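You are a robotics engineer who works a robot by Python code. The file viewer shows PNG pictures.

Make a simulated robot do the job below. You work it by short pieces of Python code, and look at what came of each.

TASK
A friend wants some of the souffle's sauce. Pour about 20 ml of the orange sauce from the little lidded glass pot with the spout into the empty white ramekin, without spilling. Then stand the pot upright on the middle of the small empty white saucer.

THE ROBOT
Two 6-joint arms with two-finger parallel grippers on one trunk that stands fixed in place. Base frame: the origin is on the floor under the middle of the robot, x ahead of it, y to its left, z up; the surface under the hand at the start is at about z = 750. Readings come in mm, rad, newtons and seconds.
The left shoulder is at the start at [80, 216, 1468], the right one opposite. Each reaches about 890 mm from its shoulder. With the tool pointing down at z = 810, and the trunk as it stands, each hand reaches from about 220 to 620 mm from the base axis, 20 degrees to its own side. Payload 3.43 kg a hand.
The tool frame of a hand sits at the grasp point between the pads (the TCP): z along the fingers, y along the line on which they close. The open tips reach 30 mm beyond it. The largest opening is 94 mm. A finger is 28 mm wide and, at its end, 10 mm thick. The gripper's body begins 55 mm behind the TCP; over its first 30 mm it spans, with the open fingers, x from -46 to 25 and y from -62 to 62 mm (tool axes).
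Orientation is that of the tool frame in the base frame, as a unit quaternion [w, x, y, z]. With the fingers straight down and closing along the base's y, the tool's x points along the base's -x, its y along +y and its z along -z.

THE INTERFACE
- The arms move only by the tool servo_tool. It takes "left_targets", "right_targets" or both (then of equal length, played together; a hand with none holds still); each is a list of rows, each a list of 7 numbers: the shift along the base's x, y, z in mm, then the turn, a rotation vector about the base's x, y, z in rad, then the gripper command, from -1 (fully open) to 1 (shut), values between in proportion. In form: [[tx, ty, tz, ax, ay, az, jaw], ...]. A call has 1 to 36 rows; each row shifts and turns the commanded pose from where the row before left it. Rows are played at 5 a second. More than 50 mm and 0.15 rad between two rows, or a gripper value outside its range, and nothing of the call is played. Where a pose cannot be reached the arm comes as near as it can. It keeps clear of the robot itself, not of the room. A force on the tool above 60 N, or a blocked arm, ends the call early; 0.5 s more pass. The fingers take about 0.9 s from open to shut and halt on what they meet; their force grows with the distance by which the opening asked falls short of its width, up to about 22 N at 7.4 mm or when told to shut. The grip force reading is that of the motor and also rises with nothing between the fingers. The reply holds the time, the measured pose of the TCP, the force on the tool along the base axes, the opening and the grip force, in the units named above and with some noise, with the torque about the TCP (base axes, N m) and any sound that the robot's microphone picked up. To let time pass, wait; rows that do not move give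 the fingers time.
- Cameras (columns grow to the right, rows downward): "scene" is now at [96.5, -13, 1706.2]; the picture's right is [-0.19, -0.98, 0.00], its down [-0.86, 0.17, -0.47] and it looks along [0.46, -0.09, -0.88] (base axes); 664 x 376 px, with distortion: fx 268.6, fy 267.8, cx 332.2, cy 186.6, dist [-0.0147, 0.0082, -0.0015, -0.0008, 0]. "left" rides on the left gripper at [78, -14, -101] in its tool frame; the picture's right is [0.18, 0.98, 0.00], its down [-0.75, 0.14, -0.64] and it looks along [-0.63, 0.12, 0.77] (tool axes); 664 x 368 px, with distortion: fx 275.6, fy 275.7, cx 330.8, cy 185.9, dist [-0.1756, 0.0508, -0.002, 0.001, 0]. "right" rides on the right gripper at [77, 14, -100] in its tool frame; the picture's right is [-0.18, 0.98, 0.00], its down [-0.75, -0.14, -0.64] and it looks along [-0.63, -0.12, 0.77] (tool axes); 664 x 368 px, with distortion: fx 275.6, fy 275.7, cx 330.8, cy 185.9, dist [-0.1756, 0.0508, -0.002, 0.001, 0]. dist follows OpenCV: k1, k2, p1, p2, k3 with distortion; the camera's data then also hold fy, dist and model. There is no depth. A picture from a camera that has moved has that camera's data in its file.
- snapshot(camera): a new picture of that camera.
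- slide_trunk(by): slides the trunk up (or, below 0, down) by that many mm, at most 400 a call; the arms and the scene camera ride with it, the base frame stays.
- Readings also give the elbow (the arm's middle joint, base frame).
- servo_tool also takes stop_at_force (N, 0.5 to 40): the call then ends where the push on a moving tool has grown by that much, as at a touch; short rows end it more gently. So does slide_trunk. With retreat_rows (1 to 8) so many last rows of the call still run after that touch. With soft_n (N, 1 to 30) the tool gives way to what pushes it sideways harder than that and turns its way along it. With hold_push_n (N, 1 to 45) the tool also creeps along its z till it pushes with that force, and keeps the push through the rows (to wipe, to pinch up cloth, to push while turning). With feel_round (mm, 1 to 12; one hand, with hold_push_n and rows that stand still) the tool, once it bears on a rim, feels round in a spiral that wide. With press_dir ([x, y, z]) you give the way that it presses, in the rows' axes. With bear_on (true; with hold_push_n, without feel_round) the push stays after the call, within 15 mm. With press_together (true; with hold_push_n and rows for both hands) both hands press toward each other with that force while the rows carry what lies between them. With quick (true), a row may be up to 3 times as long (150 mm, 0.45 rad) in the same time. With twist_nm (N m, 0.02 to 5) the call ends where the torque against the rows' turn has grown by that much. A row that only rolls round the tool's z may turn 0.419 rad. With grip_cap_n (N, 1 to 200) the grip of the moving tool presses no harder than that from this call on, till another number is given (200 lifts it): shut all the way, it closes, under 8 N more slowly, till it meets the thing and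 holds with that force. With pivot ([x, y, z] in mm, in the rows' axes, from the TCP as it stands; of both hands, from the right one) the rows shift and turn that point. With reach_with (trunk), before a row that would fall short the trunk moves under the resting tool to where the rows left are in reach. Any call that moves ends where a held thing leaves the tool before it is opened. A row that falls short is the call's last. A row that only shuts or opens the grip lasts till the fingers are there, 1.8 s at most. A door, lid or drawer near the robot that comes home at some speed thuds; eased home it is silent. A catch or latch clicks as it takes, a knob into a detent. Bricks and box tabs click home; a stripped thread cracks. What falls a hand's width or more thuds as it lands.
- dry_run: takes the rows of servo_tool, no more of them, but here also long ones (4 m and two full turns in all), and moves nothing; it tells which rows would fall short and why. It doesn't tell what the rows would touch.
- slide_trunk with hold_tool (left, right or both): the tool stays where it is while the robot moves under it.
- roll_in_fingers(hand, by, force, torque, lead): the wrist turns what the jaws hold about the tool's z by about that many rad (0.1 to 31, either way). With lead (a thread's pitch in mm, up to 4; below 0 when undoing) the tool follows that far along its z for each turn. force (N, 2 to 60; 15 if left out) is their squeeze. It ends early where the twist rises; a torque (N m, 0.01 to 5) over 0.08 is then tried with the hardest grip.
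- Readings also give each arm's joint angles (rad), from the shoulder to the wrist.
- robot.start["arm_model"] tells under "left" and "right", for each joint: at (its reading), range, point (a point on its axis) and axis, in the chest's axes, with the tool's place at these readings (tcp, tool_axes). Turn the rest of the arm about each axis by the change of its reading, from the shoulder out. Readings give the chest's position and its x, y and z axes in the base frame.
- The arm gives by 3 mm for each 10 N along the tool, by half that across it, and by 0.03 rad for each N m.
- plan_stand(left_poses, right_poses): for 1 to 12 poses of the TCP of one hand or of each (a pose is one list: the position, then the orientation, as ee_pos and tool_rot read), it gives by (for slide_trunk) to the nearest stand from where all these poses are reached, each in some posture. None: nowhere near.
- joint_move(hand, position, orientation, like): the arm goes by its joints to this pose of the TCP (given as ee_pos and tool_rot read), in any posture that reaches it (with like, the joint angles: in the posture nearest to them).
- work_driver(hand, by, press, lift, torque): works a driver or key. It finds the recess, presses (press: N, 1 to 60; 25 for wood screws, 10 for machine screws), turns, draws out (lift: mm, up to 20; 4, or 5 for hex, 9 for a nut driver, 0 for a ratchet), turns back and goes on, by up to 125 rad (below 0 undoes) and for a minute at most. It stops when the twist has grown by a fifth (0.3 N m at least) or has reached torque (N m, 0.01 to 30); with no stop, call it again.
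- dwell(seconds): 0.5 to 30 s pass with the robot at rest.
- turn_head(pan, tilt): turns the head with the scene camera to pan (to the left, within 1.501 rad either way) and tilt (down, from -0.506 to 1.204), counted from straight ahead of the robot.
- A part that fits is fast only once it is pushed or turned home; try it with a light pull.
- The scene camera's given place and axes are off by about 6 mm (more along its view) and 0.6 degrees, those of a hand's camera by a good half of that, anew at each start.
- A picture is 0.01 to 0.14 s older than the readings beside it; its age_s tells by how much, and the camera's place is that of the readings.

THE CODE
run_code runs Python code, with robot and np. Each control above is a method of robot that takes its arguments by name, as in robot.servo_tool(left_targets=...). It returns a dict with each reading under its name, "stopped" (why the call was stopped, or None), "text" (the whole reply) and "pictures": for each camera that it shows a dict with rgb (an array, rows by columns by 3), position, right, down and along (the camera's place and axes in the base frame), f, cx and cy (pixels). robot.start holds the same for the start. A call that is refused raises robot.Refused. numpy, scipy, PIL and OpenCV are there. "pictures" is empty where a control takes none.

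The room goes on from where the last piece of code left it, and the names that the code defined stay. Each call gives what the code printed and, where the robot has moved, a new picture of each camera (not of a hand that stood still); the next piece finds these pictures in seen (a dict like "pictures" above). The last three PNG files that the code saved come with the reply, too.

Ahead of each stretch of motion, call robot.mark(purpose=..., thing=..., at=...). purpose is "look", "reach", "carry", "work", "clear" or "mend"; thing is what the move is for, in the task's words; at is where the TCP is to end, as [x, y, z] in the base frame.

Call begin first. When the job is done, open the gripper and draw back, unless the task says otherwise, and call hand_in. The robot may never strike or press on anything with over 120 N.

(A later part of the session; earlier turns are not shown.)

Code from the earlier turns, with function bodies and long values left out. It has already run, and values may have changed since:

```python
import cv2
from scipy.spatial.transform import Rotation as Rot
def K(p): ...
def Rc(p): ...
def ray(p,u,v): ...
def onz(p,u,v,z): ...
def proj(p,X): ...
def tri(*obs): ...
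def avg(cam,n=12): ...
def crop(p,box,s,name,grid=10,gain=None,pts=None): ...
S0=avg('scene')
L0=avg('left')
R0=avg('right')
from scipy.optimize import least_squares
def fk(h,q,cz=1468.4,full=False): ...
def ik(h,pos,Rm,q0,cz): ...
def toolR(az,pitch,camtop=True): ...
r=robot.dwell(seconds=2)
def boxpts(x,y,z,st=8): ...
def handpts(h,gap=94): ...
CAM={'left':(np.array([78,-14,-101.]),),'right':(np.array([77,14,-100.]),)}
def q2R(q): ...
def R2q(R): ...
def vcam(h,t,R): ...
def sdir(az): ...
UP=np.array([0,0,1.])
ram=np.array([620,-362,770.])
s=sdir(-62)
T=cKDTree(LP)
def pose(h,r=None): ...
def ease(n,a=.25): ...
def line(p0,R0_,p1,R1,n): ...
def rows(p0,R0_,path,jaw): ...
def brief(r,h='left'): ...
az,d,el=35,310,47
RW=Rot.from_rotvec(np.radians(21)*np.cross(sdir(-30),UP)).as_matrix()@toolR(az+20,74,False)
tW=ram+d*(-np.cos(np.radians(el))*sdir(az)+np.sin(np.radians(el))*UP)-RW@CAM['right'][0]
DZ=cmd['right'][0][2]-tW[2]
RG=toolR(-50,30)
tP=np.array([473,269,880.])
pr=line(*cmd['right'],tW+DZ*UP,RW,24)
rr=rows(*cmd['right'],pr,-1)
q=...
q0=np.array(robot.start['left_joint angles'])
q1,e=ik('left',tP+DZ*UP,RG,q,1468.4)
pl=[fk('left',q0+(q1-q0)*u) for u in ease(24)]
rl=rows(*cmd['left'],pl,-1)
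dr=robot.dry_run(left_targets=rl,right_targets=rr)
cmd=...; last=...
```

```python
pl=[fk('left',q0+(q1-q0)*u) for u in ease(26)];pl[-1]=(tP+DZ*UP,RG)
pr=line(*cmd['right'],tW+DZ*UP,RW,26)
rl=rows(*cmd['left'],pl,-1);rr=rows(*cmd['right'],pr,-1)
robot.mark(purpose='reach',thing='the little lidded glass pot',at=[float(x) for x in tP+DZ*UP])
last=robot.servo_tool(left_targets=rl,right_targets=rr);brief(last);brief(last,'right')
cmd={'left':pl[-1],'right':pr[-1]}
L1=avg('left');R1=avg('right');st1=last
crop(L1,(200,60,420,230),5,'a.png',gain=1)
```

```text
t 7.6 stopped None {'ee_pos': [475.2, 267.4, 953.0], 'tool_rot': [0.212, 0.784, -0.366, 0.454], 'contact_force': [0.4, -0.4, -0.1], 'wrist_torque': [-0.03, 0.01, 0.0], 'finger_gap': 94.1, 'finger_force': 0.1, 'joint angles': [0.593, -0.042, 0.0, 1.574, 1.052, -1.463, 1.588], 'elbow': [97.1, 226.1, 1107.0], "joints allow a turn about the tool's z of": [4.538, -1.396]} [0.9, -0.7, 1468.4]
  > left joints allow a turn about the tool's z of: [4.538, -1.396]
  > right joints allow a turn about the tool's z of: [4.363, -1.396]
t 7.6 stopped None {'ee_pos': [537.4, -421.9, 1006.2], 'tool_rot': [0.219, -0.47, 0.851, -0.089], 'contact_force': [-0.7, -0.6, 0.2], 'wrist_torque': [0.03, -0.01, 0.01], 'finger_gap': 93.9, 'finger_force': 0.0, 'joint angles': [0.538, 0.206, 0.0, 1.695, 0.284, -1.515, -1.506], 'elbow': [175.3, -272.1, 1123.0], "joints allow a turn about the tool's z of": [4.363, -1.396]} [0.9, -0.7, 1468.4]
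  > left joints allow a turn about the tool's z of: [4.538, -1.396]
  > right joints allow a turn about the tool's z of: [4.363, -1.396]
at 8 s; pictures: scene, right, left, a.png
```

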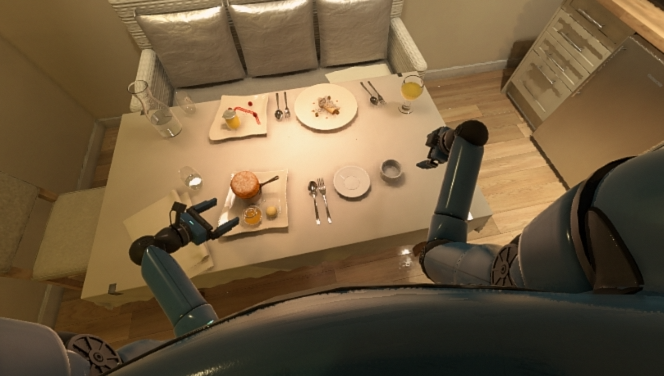

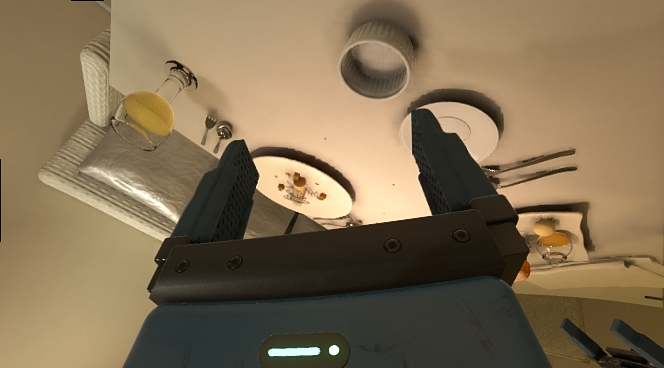

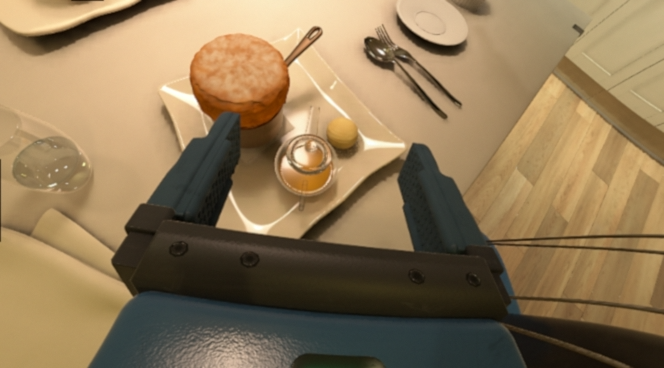

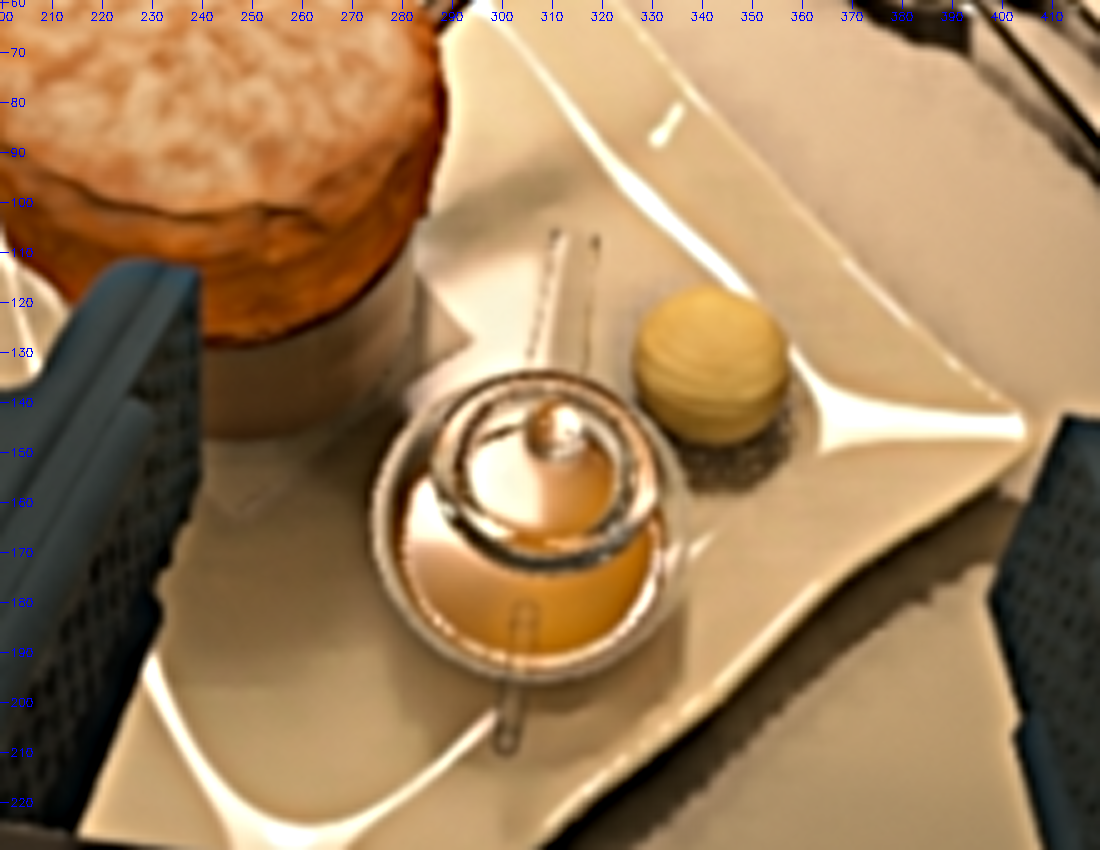

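```python
S1=avg('scene')
robot.mark(purpose='reach',thing='the little lidded glass pot',at=[475.,267.,881.])
last=robot.slide_trunk(by=-72);brief(last);brief(last,'right')
L2=avg('left');R2=avg('right');S2=avg('scene');st2=last
crop(L2,(230,35,400,200),6,'a.png',gain=1)
crop(R1,(510,200,600,280),10,'b.png',gain=1)
```

```text
t 9.0 stopped None {'ee_pos': [472.6, 268.2, 880.8], 'tool_rot': [0.213, 0.784, -0.367, 0.454], 'contact_force': [0.1, 0.5, -0.4], 'wrist_torque': [0.04, 0.05, -0.02], 'finger_gap': 94.1, 'finger_force': 0.0, 'joint angles': [0.595, -0.042, 0.0, 1.574, 1.051, -1.464, 1.587], 'elbow': [97.7, 227.7, 1031.0]} [0.3, 0.6, 1395.3]
t 9.0 stopped None {'ee_pos': [537.5, -422.0, 935.4], 'tool_rot': [0.219, -0.47, 0.851, -0.089], 'contact_force': [-0.3, -0.5, 1.1], 'wrist_torque': [0.0, -0.01, 0.0], 'finger_gap': 93.9, 'finger_force': 0.1, 'joint angles': [0.538, 0.208, 0.0, 1.695, 0.284, -1.515, -1.506], 'elbow': [175.3, -273.3, 1049.3]} [0.3, 0.6, 1395.3]
at 9 s; pictures: scene, right, left, a.png, b.png
```

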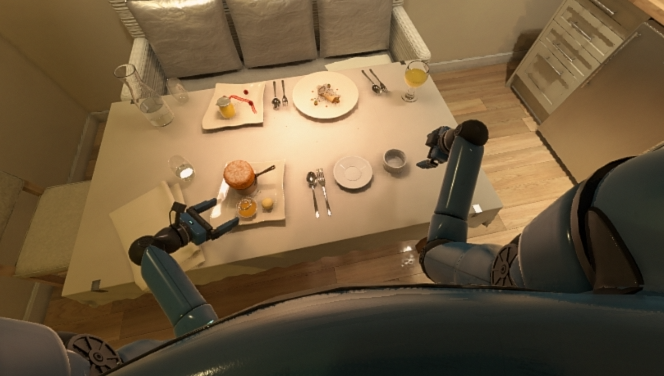

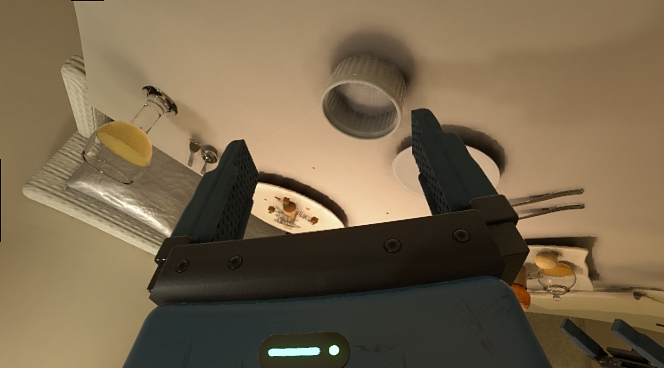

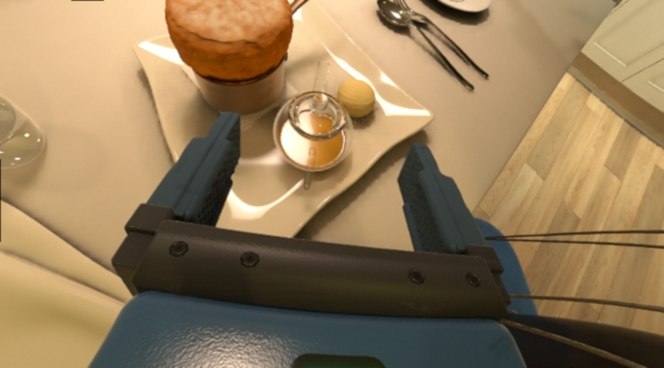

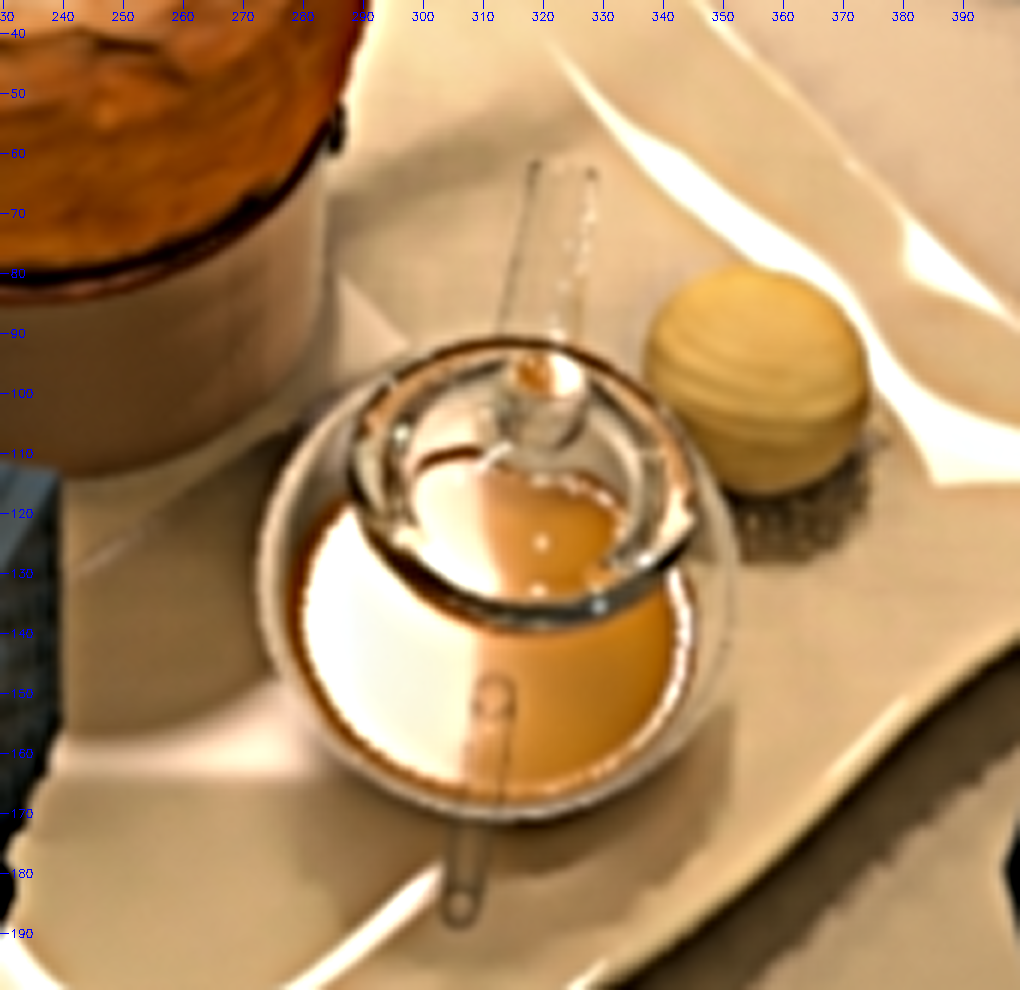

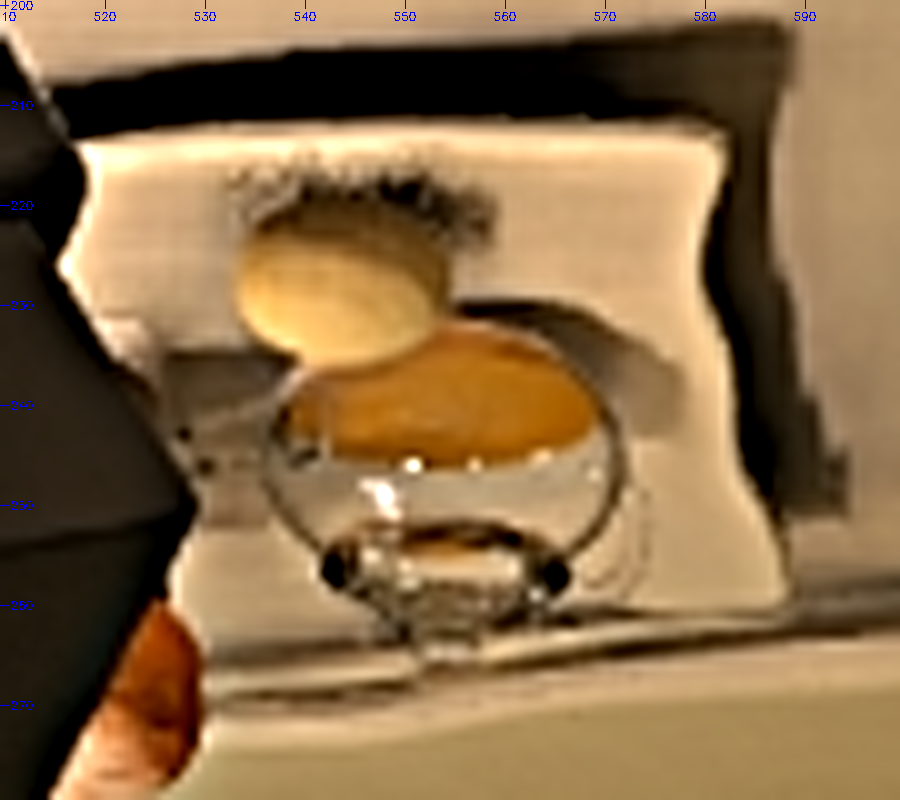

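```python
crop(R2,(520,235,600,310),12,'a.png',gain=1,grid=5)
crop(L1,(140,0,480,250),3.5,'b.png',gain=.5,grid=20)
crop(L2,(120,0,500,250),3.2,'c.png',gain=.5,grid=20)
print('tipL',tri((L0,84,66),(L1,310.7,106.5),(L2,318.5,62)))
print('tipR',tri((L0,77.5,59.5),(L1,318.7,108),(L2,328,63.5)))
print('knob',tri((L1,310.7,145.5),(L2,319.7,101.5),(R1,554.5,263)))
print('ring',tri((L0,102,34),(L1,308.7,153.5),(L2,316.5,115)))
print('quen',tri((L0,68,25),(L1,341.7,132.5),(L2,355.5,97.5)))
print('quen R',tri((L1,341.7,132.5),(L2,355.5,97.5),(R1,544,228)))
print(L1['position'],L2['position'],vcam('left',*pose('left'))['position'])
```

```text
tipL (array([575.813, 164.175, 806.763]), [4.2, 1.5, 3.1])
tipR (array([568.197, 159.092, 807.732]), [4.0, 1.4, 2.9])
knob (array([533.835, 206.899, 823.084]), [1.0, 2.1, 2.8])
ring (array([527.241, 215.458, 823.873]), [3.3, 0.3, 3.4])
quen (array([530.017, 157.743, 798.453]), [4.8, 0.1, 4.9])
quen R (array([539.774, 139.907, 768.997]), [1.3, 2.9, 4.1])
[ 452.9  314.7 1070.6] [451.7 314.  998. ] [454.491 315.216 997.717]
at 9 s; pictures: a.png, b.png, c.png
```

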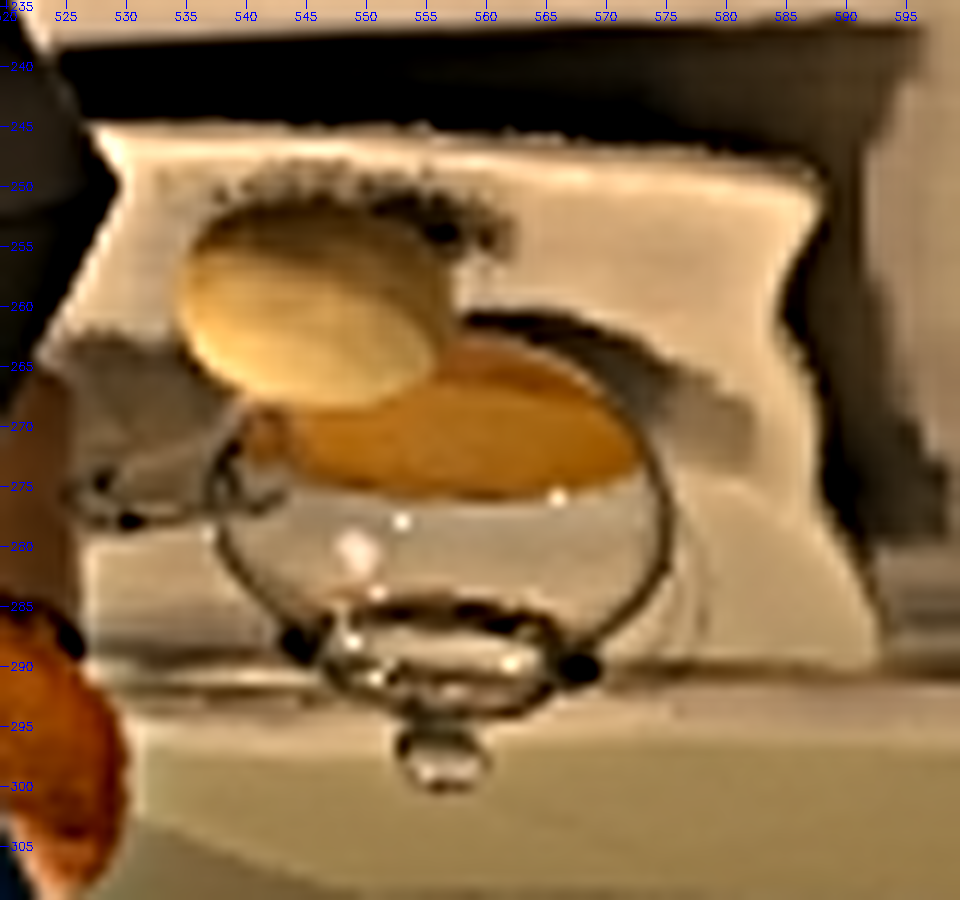

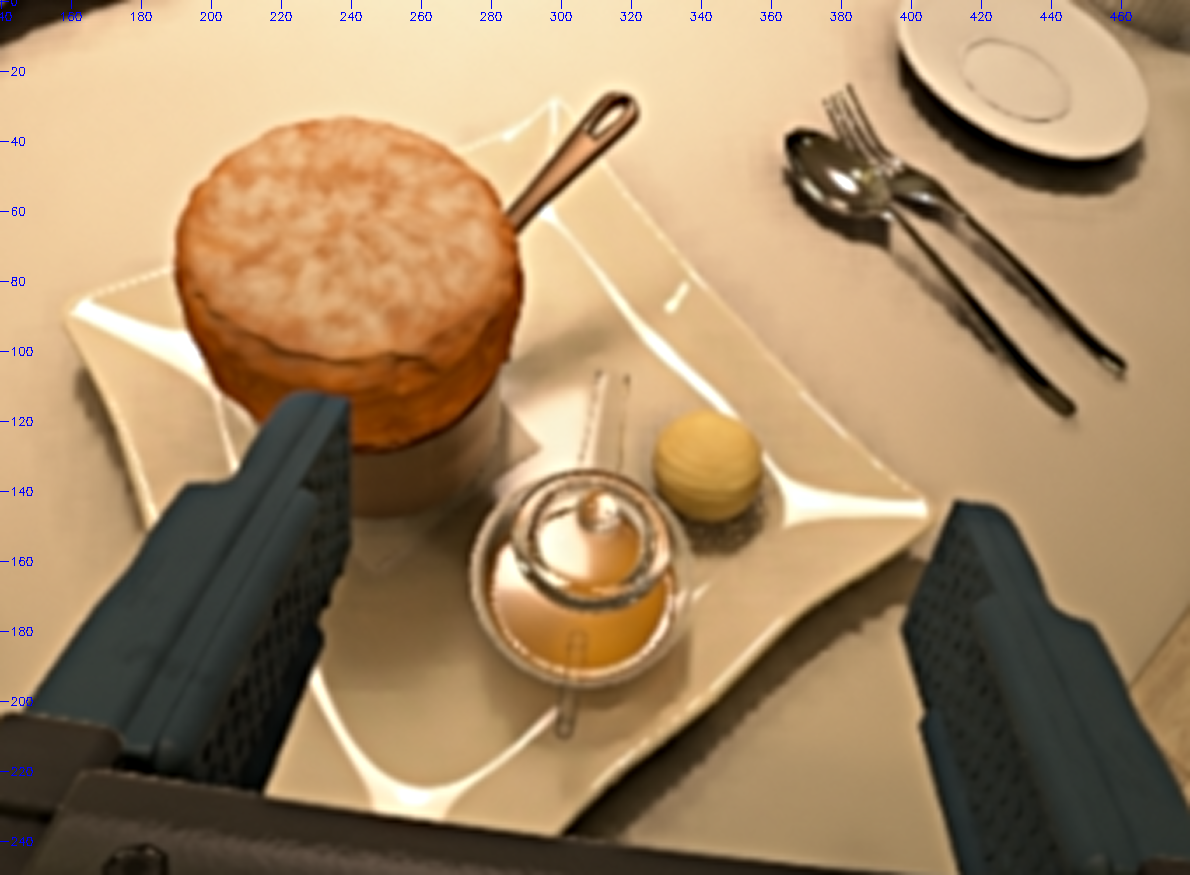

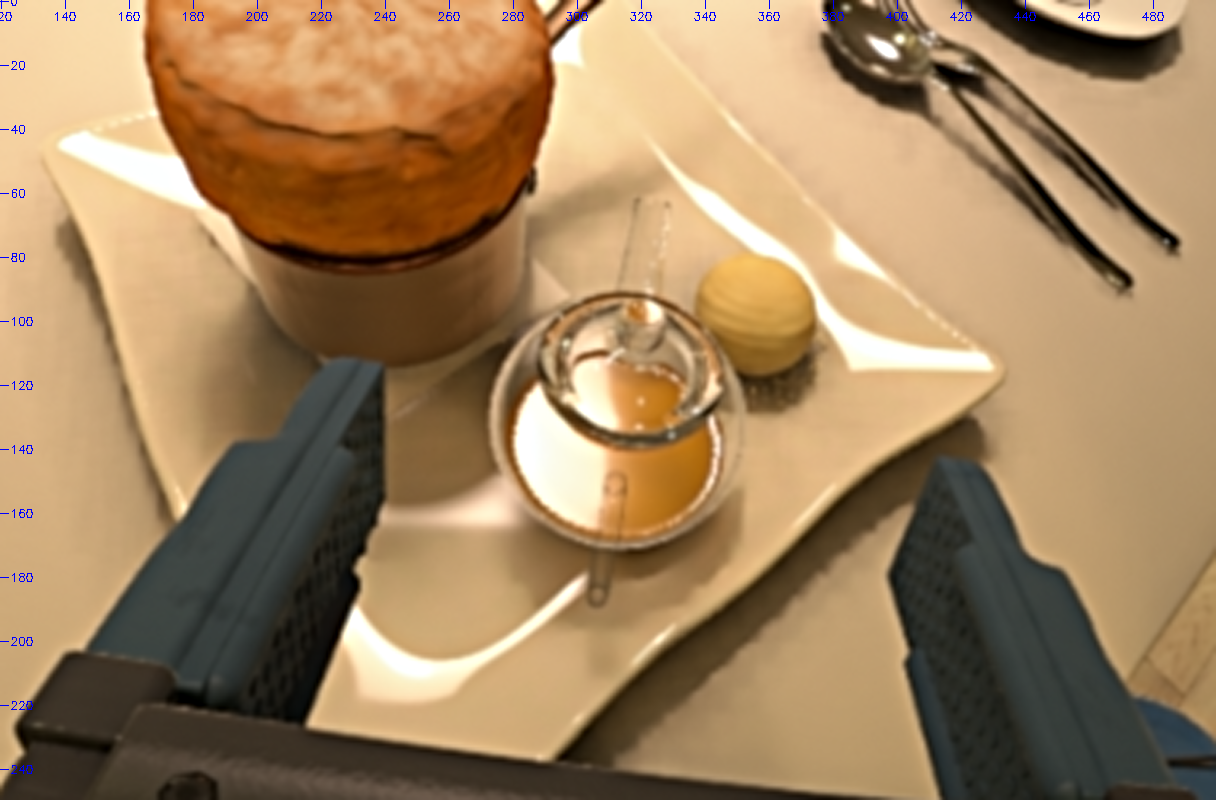

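```python
print(ik('right',*pose('right'),last['right_joint angles'],1228))
robot.mark(purpose='reach',thing='the little lidded glass pot',at=[473.,268.,881.])
last=robot.slide_trunk(by=-167,hold_tool='both');brief(last);brief(last,'right')
L3=avg('left');R3=avg('right');S3=avg('scene');st3=last
crop(S3,(190,130,430,230),5,'a.png',gain=.7,grid=10)
crop(R3,(305,40,425,150),9,'b.png',gain=.7,grid=10)
```

```text
(array([ 0.538,  0.415,  0.   ,  1.973,  0.311, -1.981, -1.364]), np.float64(1.8714997096063509e-13))
t 12.0 stopped None {'ee_pos': [473.6, 267.7, 879.9], 'tool_rot': [0.213, 0.784, -0.367, 0.454], 'contact_force': [0.1, -0.7, 0.1], 'wrist_torque': [0.01, 0.03, 0.01], 'finger_gap': 94.1, 'finger_force': 0.1, 'joint angles': [0.593, 0.009, 0.0, 2.049, 1.063, -1.728, 2.046], 'elbow': [111.5, 238.4, 866.8]} [0.3, 0.4, 1229.9]
t 12.0 stopped None {'ee_pos': [537.5, -421.8, 935.3], 'tool_rot': [0.219, -0.47, 0.851, -0.089], 'contact_force': [0.5, 0.2, 1.0], 'wrist_torque': [0.0, 0.02, 0.0], 'finger_gap': 93.9, 'finger_force': 0.1, 'joint angles': [0.538, 0.41, 0.0, 1.976, 0.311, -1.977, -1.363], 'elbow': [233.7, -306.8, 911.3]} [0.3, 0.4, 1229.9]
at 12 s; pictures: scene, a.png, b.png
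```

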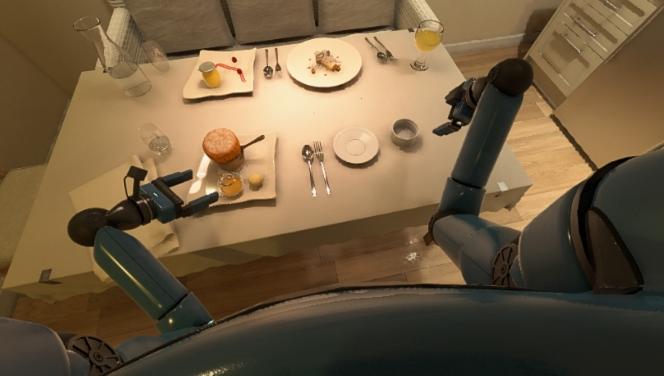

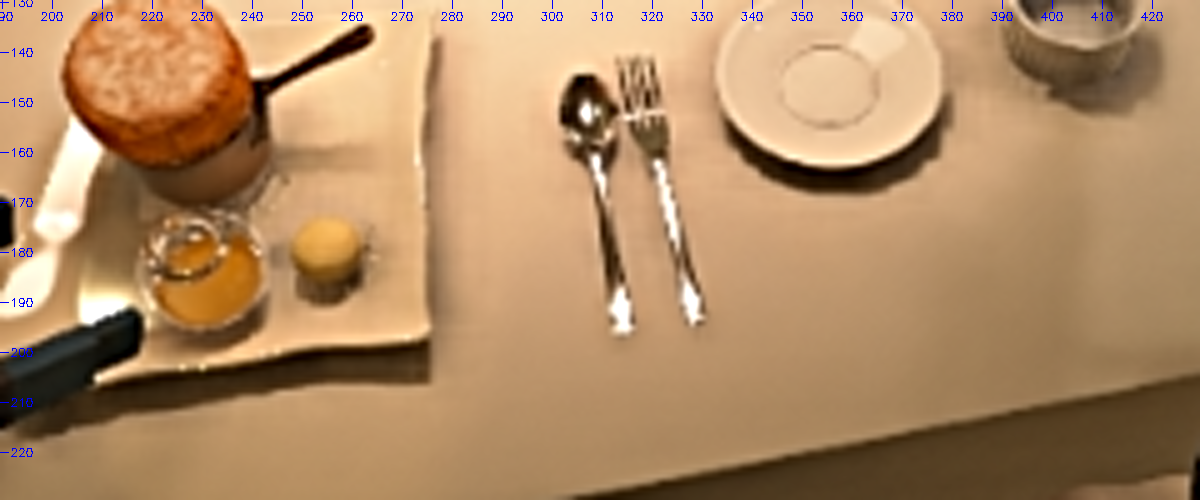

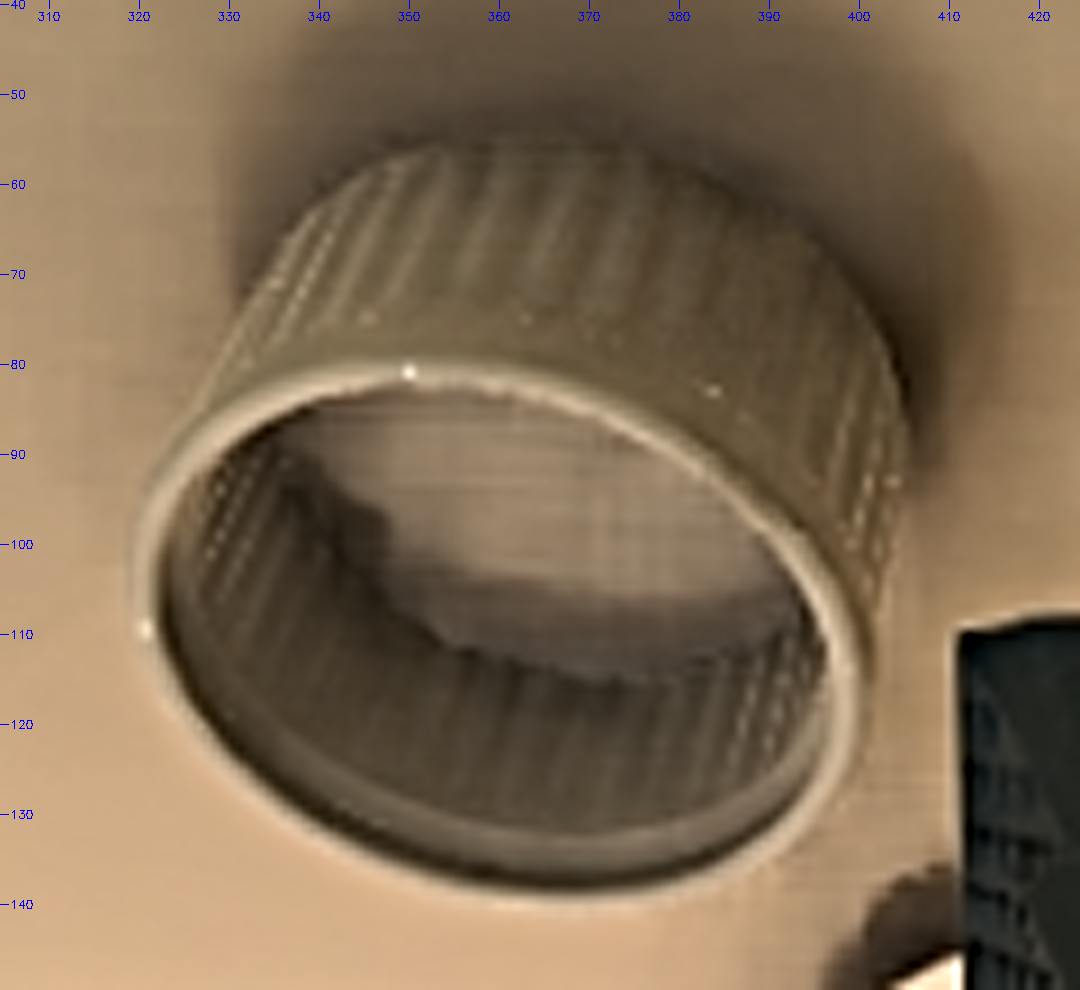

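```python
def Z(box,s,pts): return np.array(pts,float)/s-.5+np.array(box)
V={'L0':L0,'L1':L1,'L2':L2,'R0':R0,'R1':R1,'R2':R2,'R3':R3,'S3':S3,'S0':S0}
OB=[('R3','rim',Z((305,40),9,[(145,570),(175,470),(280,395),(410,372),(560,398),(700,468),(810,570),(848,690),(815,790),(700,875),(560,900),(400,868),(260,790),(170,680)])),
('R0','rim',Z((290,15),5,[(108,550),(125,485),(190,425),(280,407),(370,437),(425,495),(438,555),(415,635),(350,690),(275,703),(195,685),(130,625)])),
('R0','sring',Z((290,15),5,[(742,395),(765,325),(820,272),(885,255),(945,280),(975,345),(955,415),(900,468),(835,485),(775,462)])),
('R0','sout',Z((290,15),5,[(608,440),(635,330),(720,210),(830,130),(935,104),(1050,135),(1120,210),(1146,310),(1120,430),(1040,540),(940,607)])),
('L1','sring',Z((140,0),3.5,[(962,62),(975,42),(1000,39),(1040,55),(1068,90),(1060,115),(1035,122),(995,108),(970,85)])),
('L1','sout',Z((140,0),3.5,[(898,30),(925,85),(990,135),(1070,158),(1125,148),(1148,108),(1130,50),(1085,5)])),
('S3','sring',Z((190,130),5,[(780,87),(795,56),(830,45),(865,58),(879,87),(865,116),(830,128),(795,117)])),
('S3','sout',Z((190,130),5,[(716,75),(745,135),(830,168),(915,135),(944,75)])),
('L2','lid',Z((230,35),6,[(347,470),(365,410),(430,355),(510,336),(600,358),(670,420),(697,495),(680,560),(610,615),(540,632),(450,612),(375,550)])),
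('L2','body',Z((230,35),6,[(256,575),(270,490),(320,405),(275,680),(340,765),(420,810),(510,823),(600,800),(680,740),(728,660),(738,590),(722,500)])),
('L2','liq',Z((230,35),6,[(286,610),(300,545),(335,500),(305,690),(370,765),(440,795),(510,803),(590,780),(660,725),(697,640),(680,570)])),
('L2','knob',Z((230,35),6,[(541,400)])),
('L1','lid',Z((200,60),5,[(431,470),(450,410),(495,377),(540,369),(600,387),(645,430),(658,480),(640,530),(595,563),(545,573),(490,557),(447,520)])),
('L1','body',Z((200,60),5,[(369,520),(385,450),(425,400),(385,590),(440,655),(530,684),(610,662),(668,605),(690,530),(675,460)])),
('L1','liq',Z((200,60),5,[(391,530),(405,475),(410,600),(465,652),(530,668),(600,648),(650,598),(666,540)])),
('L1','knob',Z((200,60),5,[(556,430)])),
('L0','lid',Z((40,0),9,[(378,210),(400,140),(460,114),(560,138),(660,205),(730,300),(752,390),(725,470),(650,506),(560,485),(460,410),(400,310)])),
('L0','body',Z((40,0),9,[(395,100),(430,25),(790,45),(880,130),(950,240),(973,340),(950,440),(880,520),(780,552),(690,540)])),
('L0','liq',Z((40,0),9,[(522,105),(560,50),(650,22),(810,494),(730,475)])),
('R2','body',Z((520,235),12,[(204,500),(219,562),(257,613),(222,443),(675,520),(658,582),(618,633),(658,448),(607,387),(552,349)])),
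('R2','liq',Z((520,235),12,[(300,470),(400,493),(500,503),(590,490),(450,380),(520,385),(590,410)])),
('R2','knob',Z((520,235),12,[(442,758)])),
('R1','body',Z((510,200),10,[(260,460),(278,512),(313,557),(273,403),(627,465),(612,517),(577,557),(612,408),(572,358),(521,326)])),
('L0','tl',np.array([[84,66.]])),('L1','tl',np.array([[310.7,106.5]])),('L2','tl',np.array([[318.5,62]])),
('L0','tr',np.array([[77.5,59.5]])),('L1','tr',np.array([[318.7,108]])),('L2','tr',np.array([[328,63.5]])),
('L0','hole',np.array([[41.5,113.3]])),('L1','hole',np.array([[314,34.]])),('S3','hole',np.array([[260.5,137.3]])),
('L1','quen',np.array([[341.7,132.]])),('L2','quen',np.array([[355.5,97.5]])),('S3','quen',np.array([[255,179.]])),('R2','quen',np.array([[545.5,260.]])),('L0','quen',np.array([[69,25.]])),
]
G={'rim':[620,-362,790,38],'sring':[605,-197,755,28],'sout':[605,-197,765,65],'pot':[533,207],'lid':[808,22],'liq':[775,30],'body':[783,34,27],'knob':[823],'tl':[575,164,805],'tr':[568,159,805],'hole':[640,95,835],'quen':[539,140,772]}
for c in 'LRS':G['m'+c]=[0]*6
for v in V:G['v'+v]=[0]*6
def norm_pts(p,uv): 
    n=cv2.undistortPointsIter(np.array(uv,float)[:,None],K(p),np.array(p['dist'],float),None,None,(3,100,1e-9))[:,0];return np.c_[n,np.ones(len(n))]
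def adj(p,m,v=np.zeros(6)):
    p=dict(p);M=Rc(p);p['position']=p['position']+M.T@m[:3]+v[:3]
    M=Rot.from_rotvec(m[3:]+v[3:]).as_matrix()@M;p['right'],p['down'],p['along']=M;return p
def unpack(x):
    o={};i=0
    for k,v in G.items():o[k]=x[i:i+len(v)];i+=len(v)
    return o
def circres(o,D,c):
    t=(c[2]-o[2])/D[:,2];X=o+D*t[:,None];e=X[:,:2]-c[:2];r=np.linalg.norm(e,axis=1)
    tg=np.c_[-e[:,1],e[:,0],0*r]/r[:,None];n=np.cross(tg,D);n/=np.linalg.norm(n,axis=1)[:,None]
    return (r-c[3])*np.abs((n[:,:2]*e).sum(1)/r)*275/t
def resid(x,show=False):
    g=unpack(x);out=[];W={v:adj(V[v],g['m'+v[0]],g['v'+v]) for v in V}
    for (v,k,uv),n in zip(OB,NP):
        p=W[v];o=p['position'];D=n@Rc(p)
        if k in('rim','sring','sout'):e=circres(o,D,g[k])
        elif k in('lid','liq'):e=circres(o,D,np.r_[g['pot'],g[k]])
        elif k=='body':
            zc,a,c=g[k];sc=np.array([1,1,a/c]);C=(np.r_[g['pot'],zc]-o);D2=D*sc
            e=(np.linalg.norm(np.cross(D2,C*sc),axis=1)/np.linalg.norm(D2,axis=1)-a)*275/(C@p['along'])
        else:
            X=np.r_[g['pot'],g[k]] if k=='knob' else g[k];Y=Rc(p)@(X-o);e=(Y[:2]/Y[2]-n[0,:2])*275
        if show:print(v,k,round(float(np.sqrt(np.mean(e**2))),2),end='; ')
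        out.append(e/.6)
    for c,(a,b) in {'L':(2,.004),'R':(2,.004),'S':(5,.008)}.items():out.append(g['m'+c]/np.repeat([a,b],3))
    for v in V:out.append(g['v'+v]/np.repeat([1,.0015],3))
    out.append((g['sring'][:2]-g['sout'][:2])/.2)
    return np.concatenate(out)
NP=[norm_pts(V[v],uv) for v,k,uv in OB]
sol=least_squares(resid,np.concatenate([np.array(v,float) for v in G.values()]),x_scale='jac');resid(sol.x,True)
g=unpack(sol.x);sd=unpack(np.sqrt(np.diag(np.linalg.inv(sol.jac.T@sol.jac))));print()
for k in g:print(k,g[k],sd[k] if k[0]!='v' else '')
W={v:adj(V[v],g['m'+v[0]],g['v'+v]) for v in V}
```

```text
R3 rim 0.37; R0 rim 0.62; R0 sring 0.33; R0 sout 0.71; L1 sring 0.37; L1 sout 0.98; S3 sring 0.2; S3 sout 0.33; L2 lid 0.41; L2 body 0.51; L2 liq 0.38; L2 knob 0.39; L1 lid 0.29; L1 body 0.43; L1 liq 0.54; L1 knob 0.62; L0 lid 0.32; L0 body 0.47; L0 liq 0.25; R2 body 0.54; R2 liq 0.56; R2 knob 0.36; R1 body 0.26; L0 tl 0.13; L1 tl 0.11; L2 tl 0.19; L0 tr 0.3; L1 tr 0.26; L2 tr 0.35; L0 hole 0.59; L1 hole 0.51; S3 hole 0.0; L1 quen 0.52; L2 quen 0.95; S3 quen 0.19; R2 quen 0.5; L0 quen 1.01; 
rim [ 617.825 -360.09   795.952   41.834] [1.784 1.669 3.683 0.545]
sring [ 611.526 -191.828  748.99    33.272] [1.386 1.467 1.872 0.257]
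sout [ 611.656 -191.673  763.924   74.484] [1.386 1.465 1.819 0.372]
pot [533.85 207.59] [0.955 0.97 ]
lid [810.434  23.717] [1.624 0.159]
liq [772.626  31.85 ] [1.745 0.217]
body [782.677  36.503  31.75 ] [1.713 0.238 0.781]
knob [828.162] [1.674]
tl [580.48  158.803 799.138] [1.566 2.155 2.896]
tr [572.993 153.305 799.768] [1.542 2.271 2.971]
hole [644.104  99.041 830.872] [1.594 1.947 2.147]
quen [539.423 137.858 771.669] [1.01  1.202 1.724]
mL [-1.759 -3.932  1.376  0.002 -0.007  0.002] [1.169 1.035 1.54  0.002 0.002 0.003]
mR [ 1.676  0.247 -3.356 -0.001 -0.001 -0.001] [1.48  1.556 1.679 0.003 0.003 0.003]
mS [-0.058 -1.647 -1.704 -0.002  0.002 -0.005] [4.125 4.016 3.797 0.005 0.005 0.005]
vL0 [-0.139 -0.063 -0.707 -0.    -0.001 -0.001] 
vL1 [-0.315 -0.487 -0.18   0.001  0.     0.001] 
vL2 [ 0.877  0.543  0.351 -0.    -0.     0.   ] 
vR0 [ 0.035  0.255  0.481  0.    -0.001 -0.   ] 
vR1 [ 0.362 -0.131  0.033 -0.     0.001 -0.   ] 
vR2 [-0.053 -0.029 -0.249 -0.001  0.     0.   ] 
vR3 [-0.793 -0.085  0.18   0.    -0.    -0.   ] 
vS3 [ 0.026 -0.003  0.091 -0.     0.    -0.   ] 
vS0 [0. 0. 0. 0. 0. 0.]
at 12 s; pictures: none, as the robot has not moved
```

```python
pc=np.r_[g['pot'],0];sp=sdir(-50.3);nl=np.cross(UP,sp)
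def onplane(p,u,v,X0,n):
    o,d=ray(p,u,v);return o+d*((X0-o)@n)/(d@n)
for v,uv in (('L0',(121,19)),('L0',(144,7)),('L0',(133,11)),('R2',(578.5,286)),('R2',(575,291)),('R2',(577,278)),('R1',(574.5,253)),('R1',(569,258.5))):
    X=onplane(W[v],*uv,pc,nl);print(v,uv,round((X-pc)@sp,1),round(X[2],1))
X,e=tri((W['L0'],121,19),(W['L1'],304.5,182),(W['L2'],311.5,150.5));print((X-pc)@sp,(X-pc)@nl,X[2],e)
for z in (780,790,800,810):
    print(z,[(np.array([sp,nl])@(onz(W[v],*uv,z)-pc)).round(1) for v,uv in (('L1',(300.3,210)),('L2',(305.5,189)))])
# souffle
def fitc(obs,c0):
    return least_squares(lambda c:np.concatenate([circres(p['position'],norm_pts(p,uv)@Rc(p),c) for p,uv in obs]),c0).x
print('pan rim',fitc([(W['L2'],Z((120,0),3.2,[(245,228),(290,260),(360,273),(450,258),(520,205)])),(W['L0'],Z((0,0),3.5,[(440,292),(500,335),(540,390),(548,425)]))],[630,215,810,50]))
print('pan base',fitc([(W['L2'],Z((120,0),3.2,[(262,305),(320,352),(390,366),(470,348),(520,300)])),(W['L0'],Z((0,0),3.5,[(480,255),(540,280),(582,330),(590,380)]))],[630,215,755,48]))
print('top',fitc([(W['L1'],Z((140,0),3.5,[(176,245),(210,165),(340,117),(470,165),(518,250),(380,362),(250,335)])),(W['L0'],Z((0,0),3.5,[(268,400),(300,475),(380,538),(450,550),(290,330)]))],[630,215,855,52]))
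print('plate corner',tri((W['L1'],405,145.5),(W['L2'],434,115.5),(W['S3'],275.5,196.5)))
print('plate corner2',tri((W['L1'],158,87),(W['L2'],132,46),(W['L0'],179,160)))
# fingers in tool frame
for nm,m in (('nom',np.zeros(6)),('adj',g['mL'])):
    p=adj(vcam('left',np.zeros(3),np.eye(3)),m)
    print(nm,onz(p,238.8,113,30),onz(p,412.5,143,30),onplane(p,178,247.5,np.array([25.,0,0]),np.array([1.,0,0])),onplane(p,473.5,279,np.array([25.,0,0]),np.array([1.,0,0])))
    print([onplane(p,*uv,np.array([0,47.,0]),np.array([0,1.,0])).round(1) for uv in ((412.5,143),(397.5,179),(404,203),(402.5,207),(413,250))])
    print([onplane(p,*uv,np.array([0,-47.,0]),np.array([0,1.,0])).round(1) for uv in ((238.8,113),(240,157),(231,178),(232,181),(216,225))])
```

```text
L0 (121, 19) -32.1 805.3
L0 (144, 7) -50.2 776.4
L0 (133, 11) -45.8 795.2
R2 (578.5, 286) -56.4 790.0
R2 (575, 291) -46.6 803.2
R2 (577, 278) -54.8 773.0
R1 (574.5, 253) -56.2 786.3
R1 (569, 258.5) -40.0 803.8
-29.365725746308154 -0.6625710289118493 801.8757443871095 [0.5, 0.1, 0.3]
780 [array([-53.8,  -0.9]), array([-54.3,  -0.6])]
790 [array([-56.4,  -0.6]), array([-57.8,  -0.2])]
800 [array([-59. ,  -0.3]), array([-61.2,   0.2])]
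810 [array([-61.6,   0. ]), array([-64.7,   0.5])]
pan rim [637.049 209.385 806.688  45.926]
pan base [635.72  210.324 765.672  45.824]
top [639.712 210.656 850.476  47.255]
plate corner (array([470.29 ,  82.965, 768.839]), [1.9, 1.5, 1.0])
plate corner2 (array([714.069, 280.091, 800.36 ]), [2.5, 4.7, 2.8])
nom [ 10.937 -51.471  30.   ] [10.19  42.644 30.   ] [ 25.    -40.732 -64.251] [ 25.     31.084 -64.307]
[array([ 5.2, 47. , 39.6]), array([-22.2,  47. ,  39.3]), array([-22.9,  47. ,  17.3]), array([-25.7,  47. ,  16.8]), array([-26.8,  47. , -14.1])]
[array([ 19.4, -47. ,  13.6]), array([ -5.6, -47. ,  14.8]), array([ -6.1, -47. ,  -1.8]), array([ -8.9, -47. ,  -0.5]), array([-11.5, -47. , -26.2])]
adj [ 14.223 -51.595  30.   ] [13.851 40.068 30.   ] [ 25.    -43.075 -59.572] [ 25.     31.31  -59.664]
[array([ 6., 47., 45.]), array([-21.5,  47. ,  44.3]), array([-22.3,  47. ,  22.1]), array([-25.1,  47. ,  21.6]), array([-26.5,  47. ,  -9.5])]
[array([ 23.2, -47. ,  12.7]), array([ -1.2, -47. ,  14.4]), array([ -1.4, -47. ,  -1.9]), array([ -4.2, -47. ,  -0.6]), array([ -6.3, -47. , -25.5])]
at 12 s; pictures: none, as the robot has not moved
```

```python
def gam(p,ga=.6):
    p=dict(p);p['rgb']=255*(np.asarray(p['rgb'])/255.)**ga;return p
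crop(gam(L2),(105,100,525,330),3.5,'a.png',gain=1,grid=20)
crop(gam(R1),(135,95,555,325),3.5,'b.png',gain=1,grid=20)
```

```text
at 12 s; pictures: a.png, b.png
```

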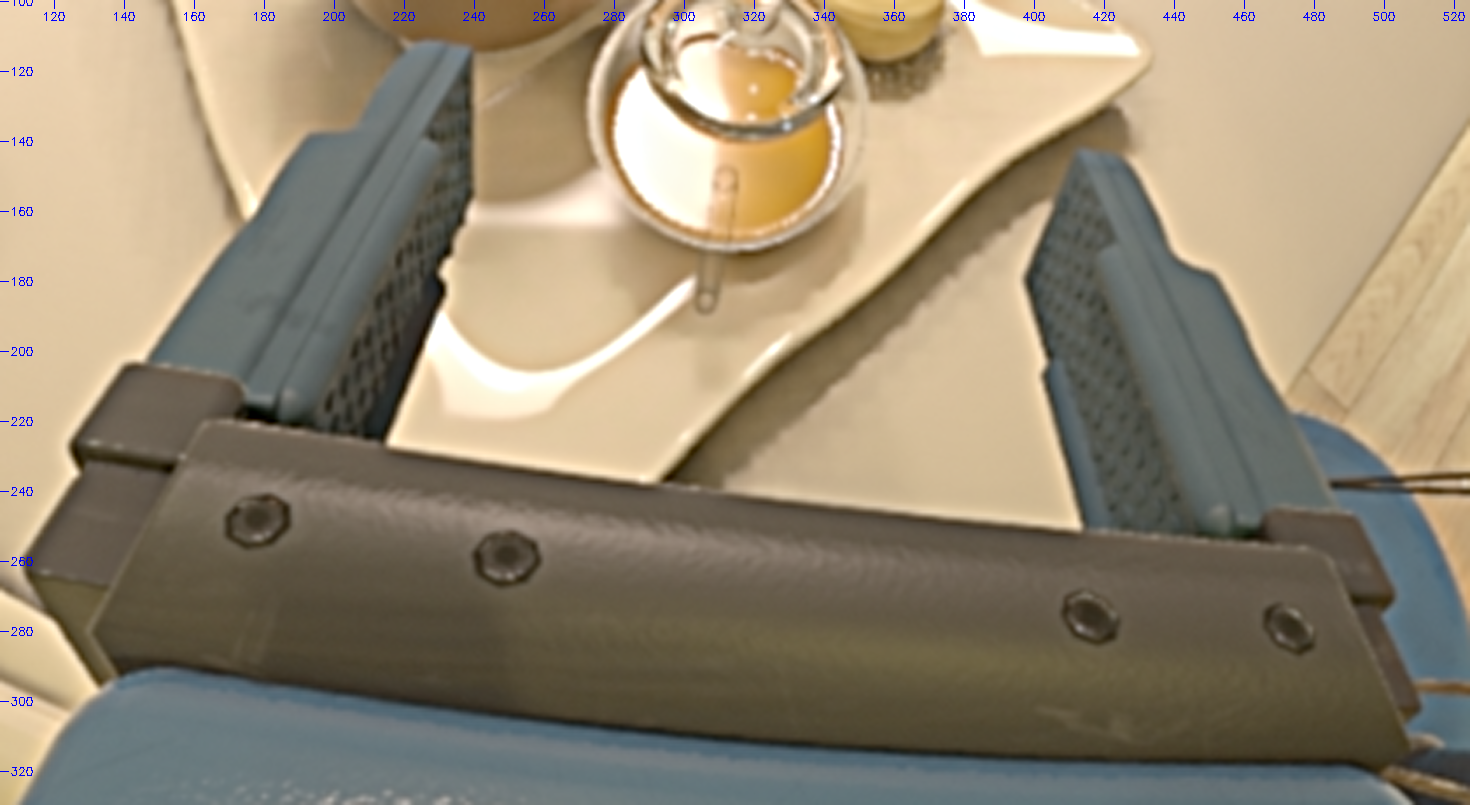

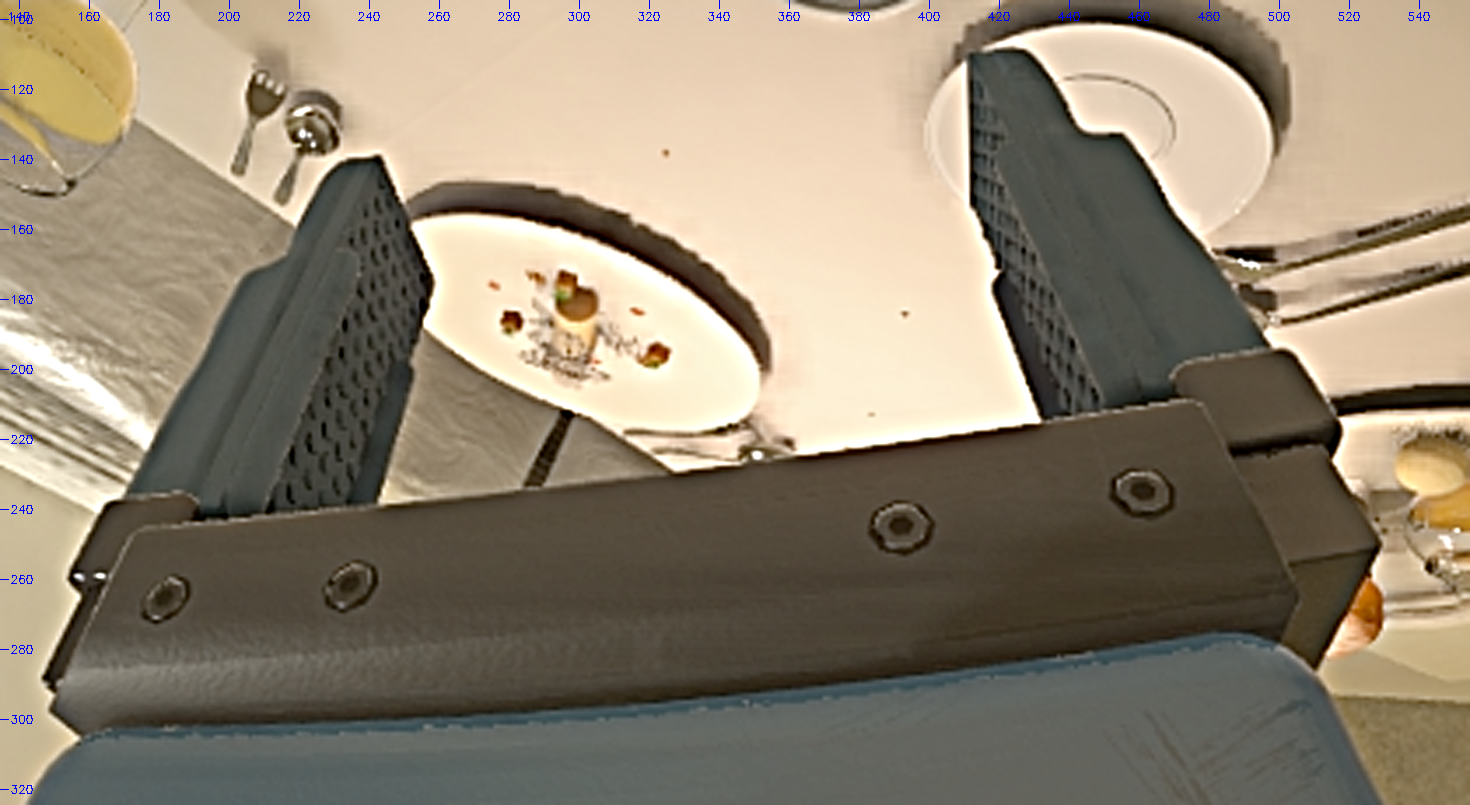

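```python
FL=Z((105,100),3.5,[(258,520),(1289,628),(506,557),(1090,616),(470,45),(1079,149),(473,198),(1024,276),(205,421),(1322,549),(90,630),(1410,745),(25,570),(1420,706)])
FR=Z((135,95),3.5,[(165,598),(1142,492),(350,585),(901,526),(380,156),(969,54),(433,280),(971,203),(133,530),(1200,401),(50,706),(1298,600),(42,678),(1380,545)])
TC={'L':vcam('left',np.zeros(3),np.eye(3)),'R':vcam('right',np.zeros(3),np.eye(3))}
print(TC['L']['position'],TC['R']['position'])
for st,l,r_ in ((robot.start,L0,R0),(st1,L1,R1),(st2,L2,R2),(st3,L3,R3)):
    t,R=pose('left',st);t2,R_=pose('right',st);print(R.T@(l['position']-t),R_.T@(r_['position']-t2), t-fk('left',st['left_joint angles'],st['chest position'][2])[0])
```

```text
[ 77.701 -16.1   -99.556] [ 76.027  12.846 -99.327]
[ 77.701 -16.1   -99.556] [ 76.027  12.846 -99.327] [-0.122  1.702 -1.11 ]
[  76.826  -13.264 -102.402] [  76.3     14.369 -100.371] [ 1.426 -0.316 -0.922]
[  77.521  -13.177 -100.435] [ 77.236  13.929 -99.936] [-0.848 -0.254  0.158]
[  76.824  -14.675 -100.848] [ 77.32   13.875 -99.941] [-0.254 -0.149 -2.195]
at 12 s; pictures: none, as the robot has not moved
```

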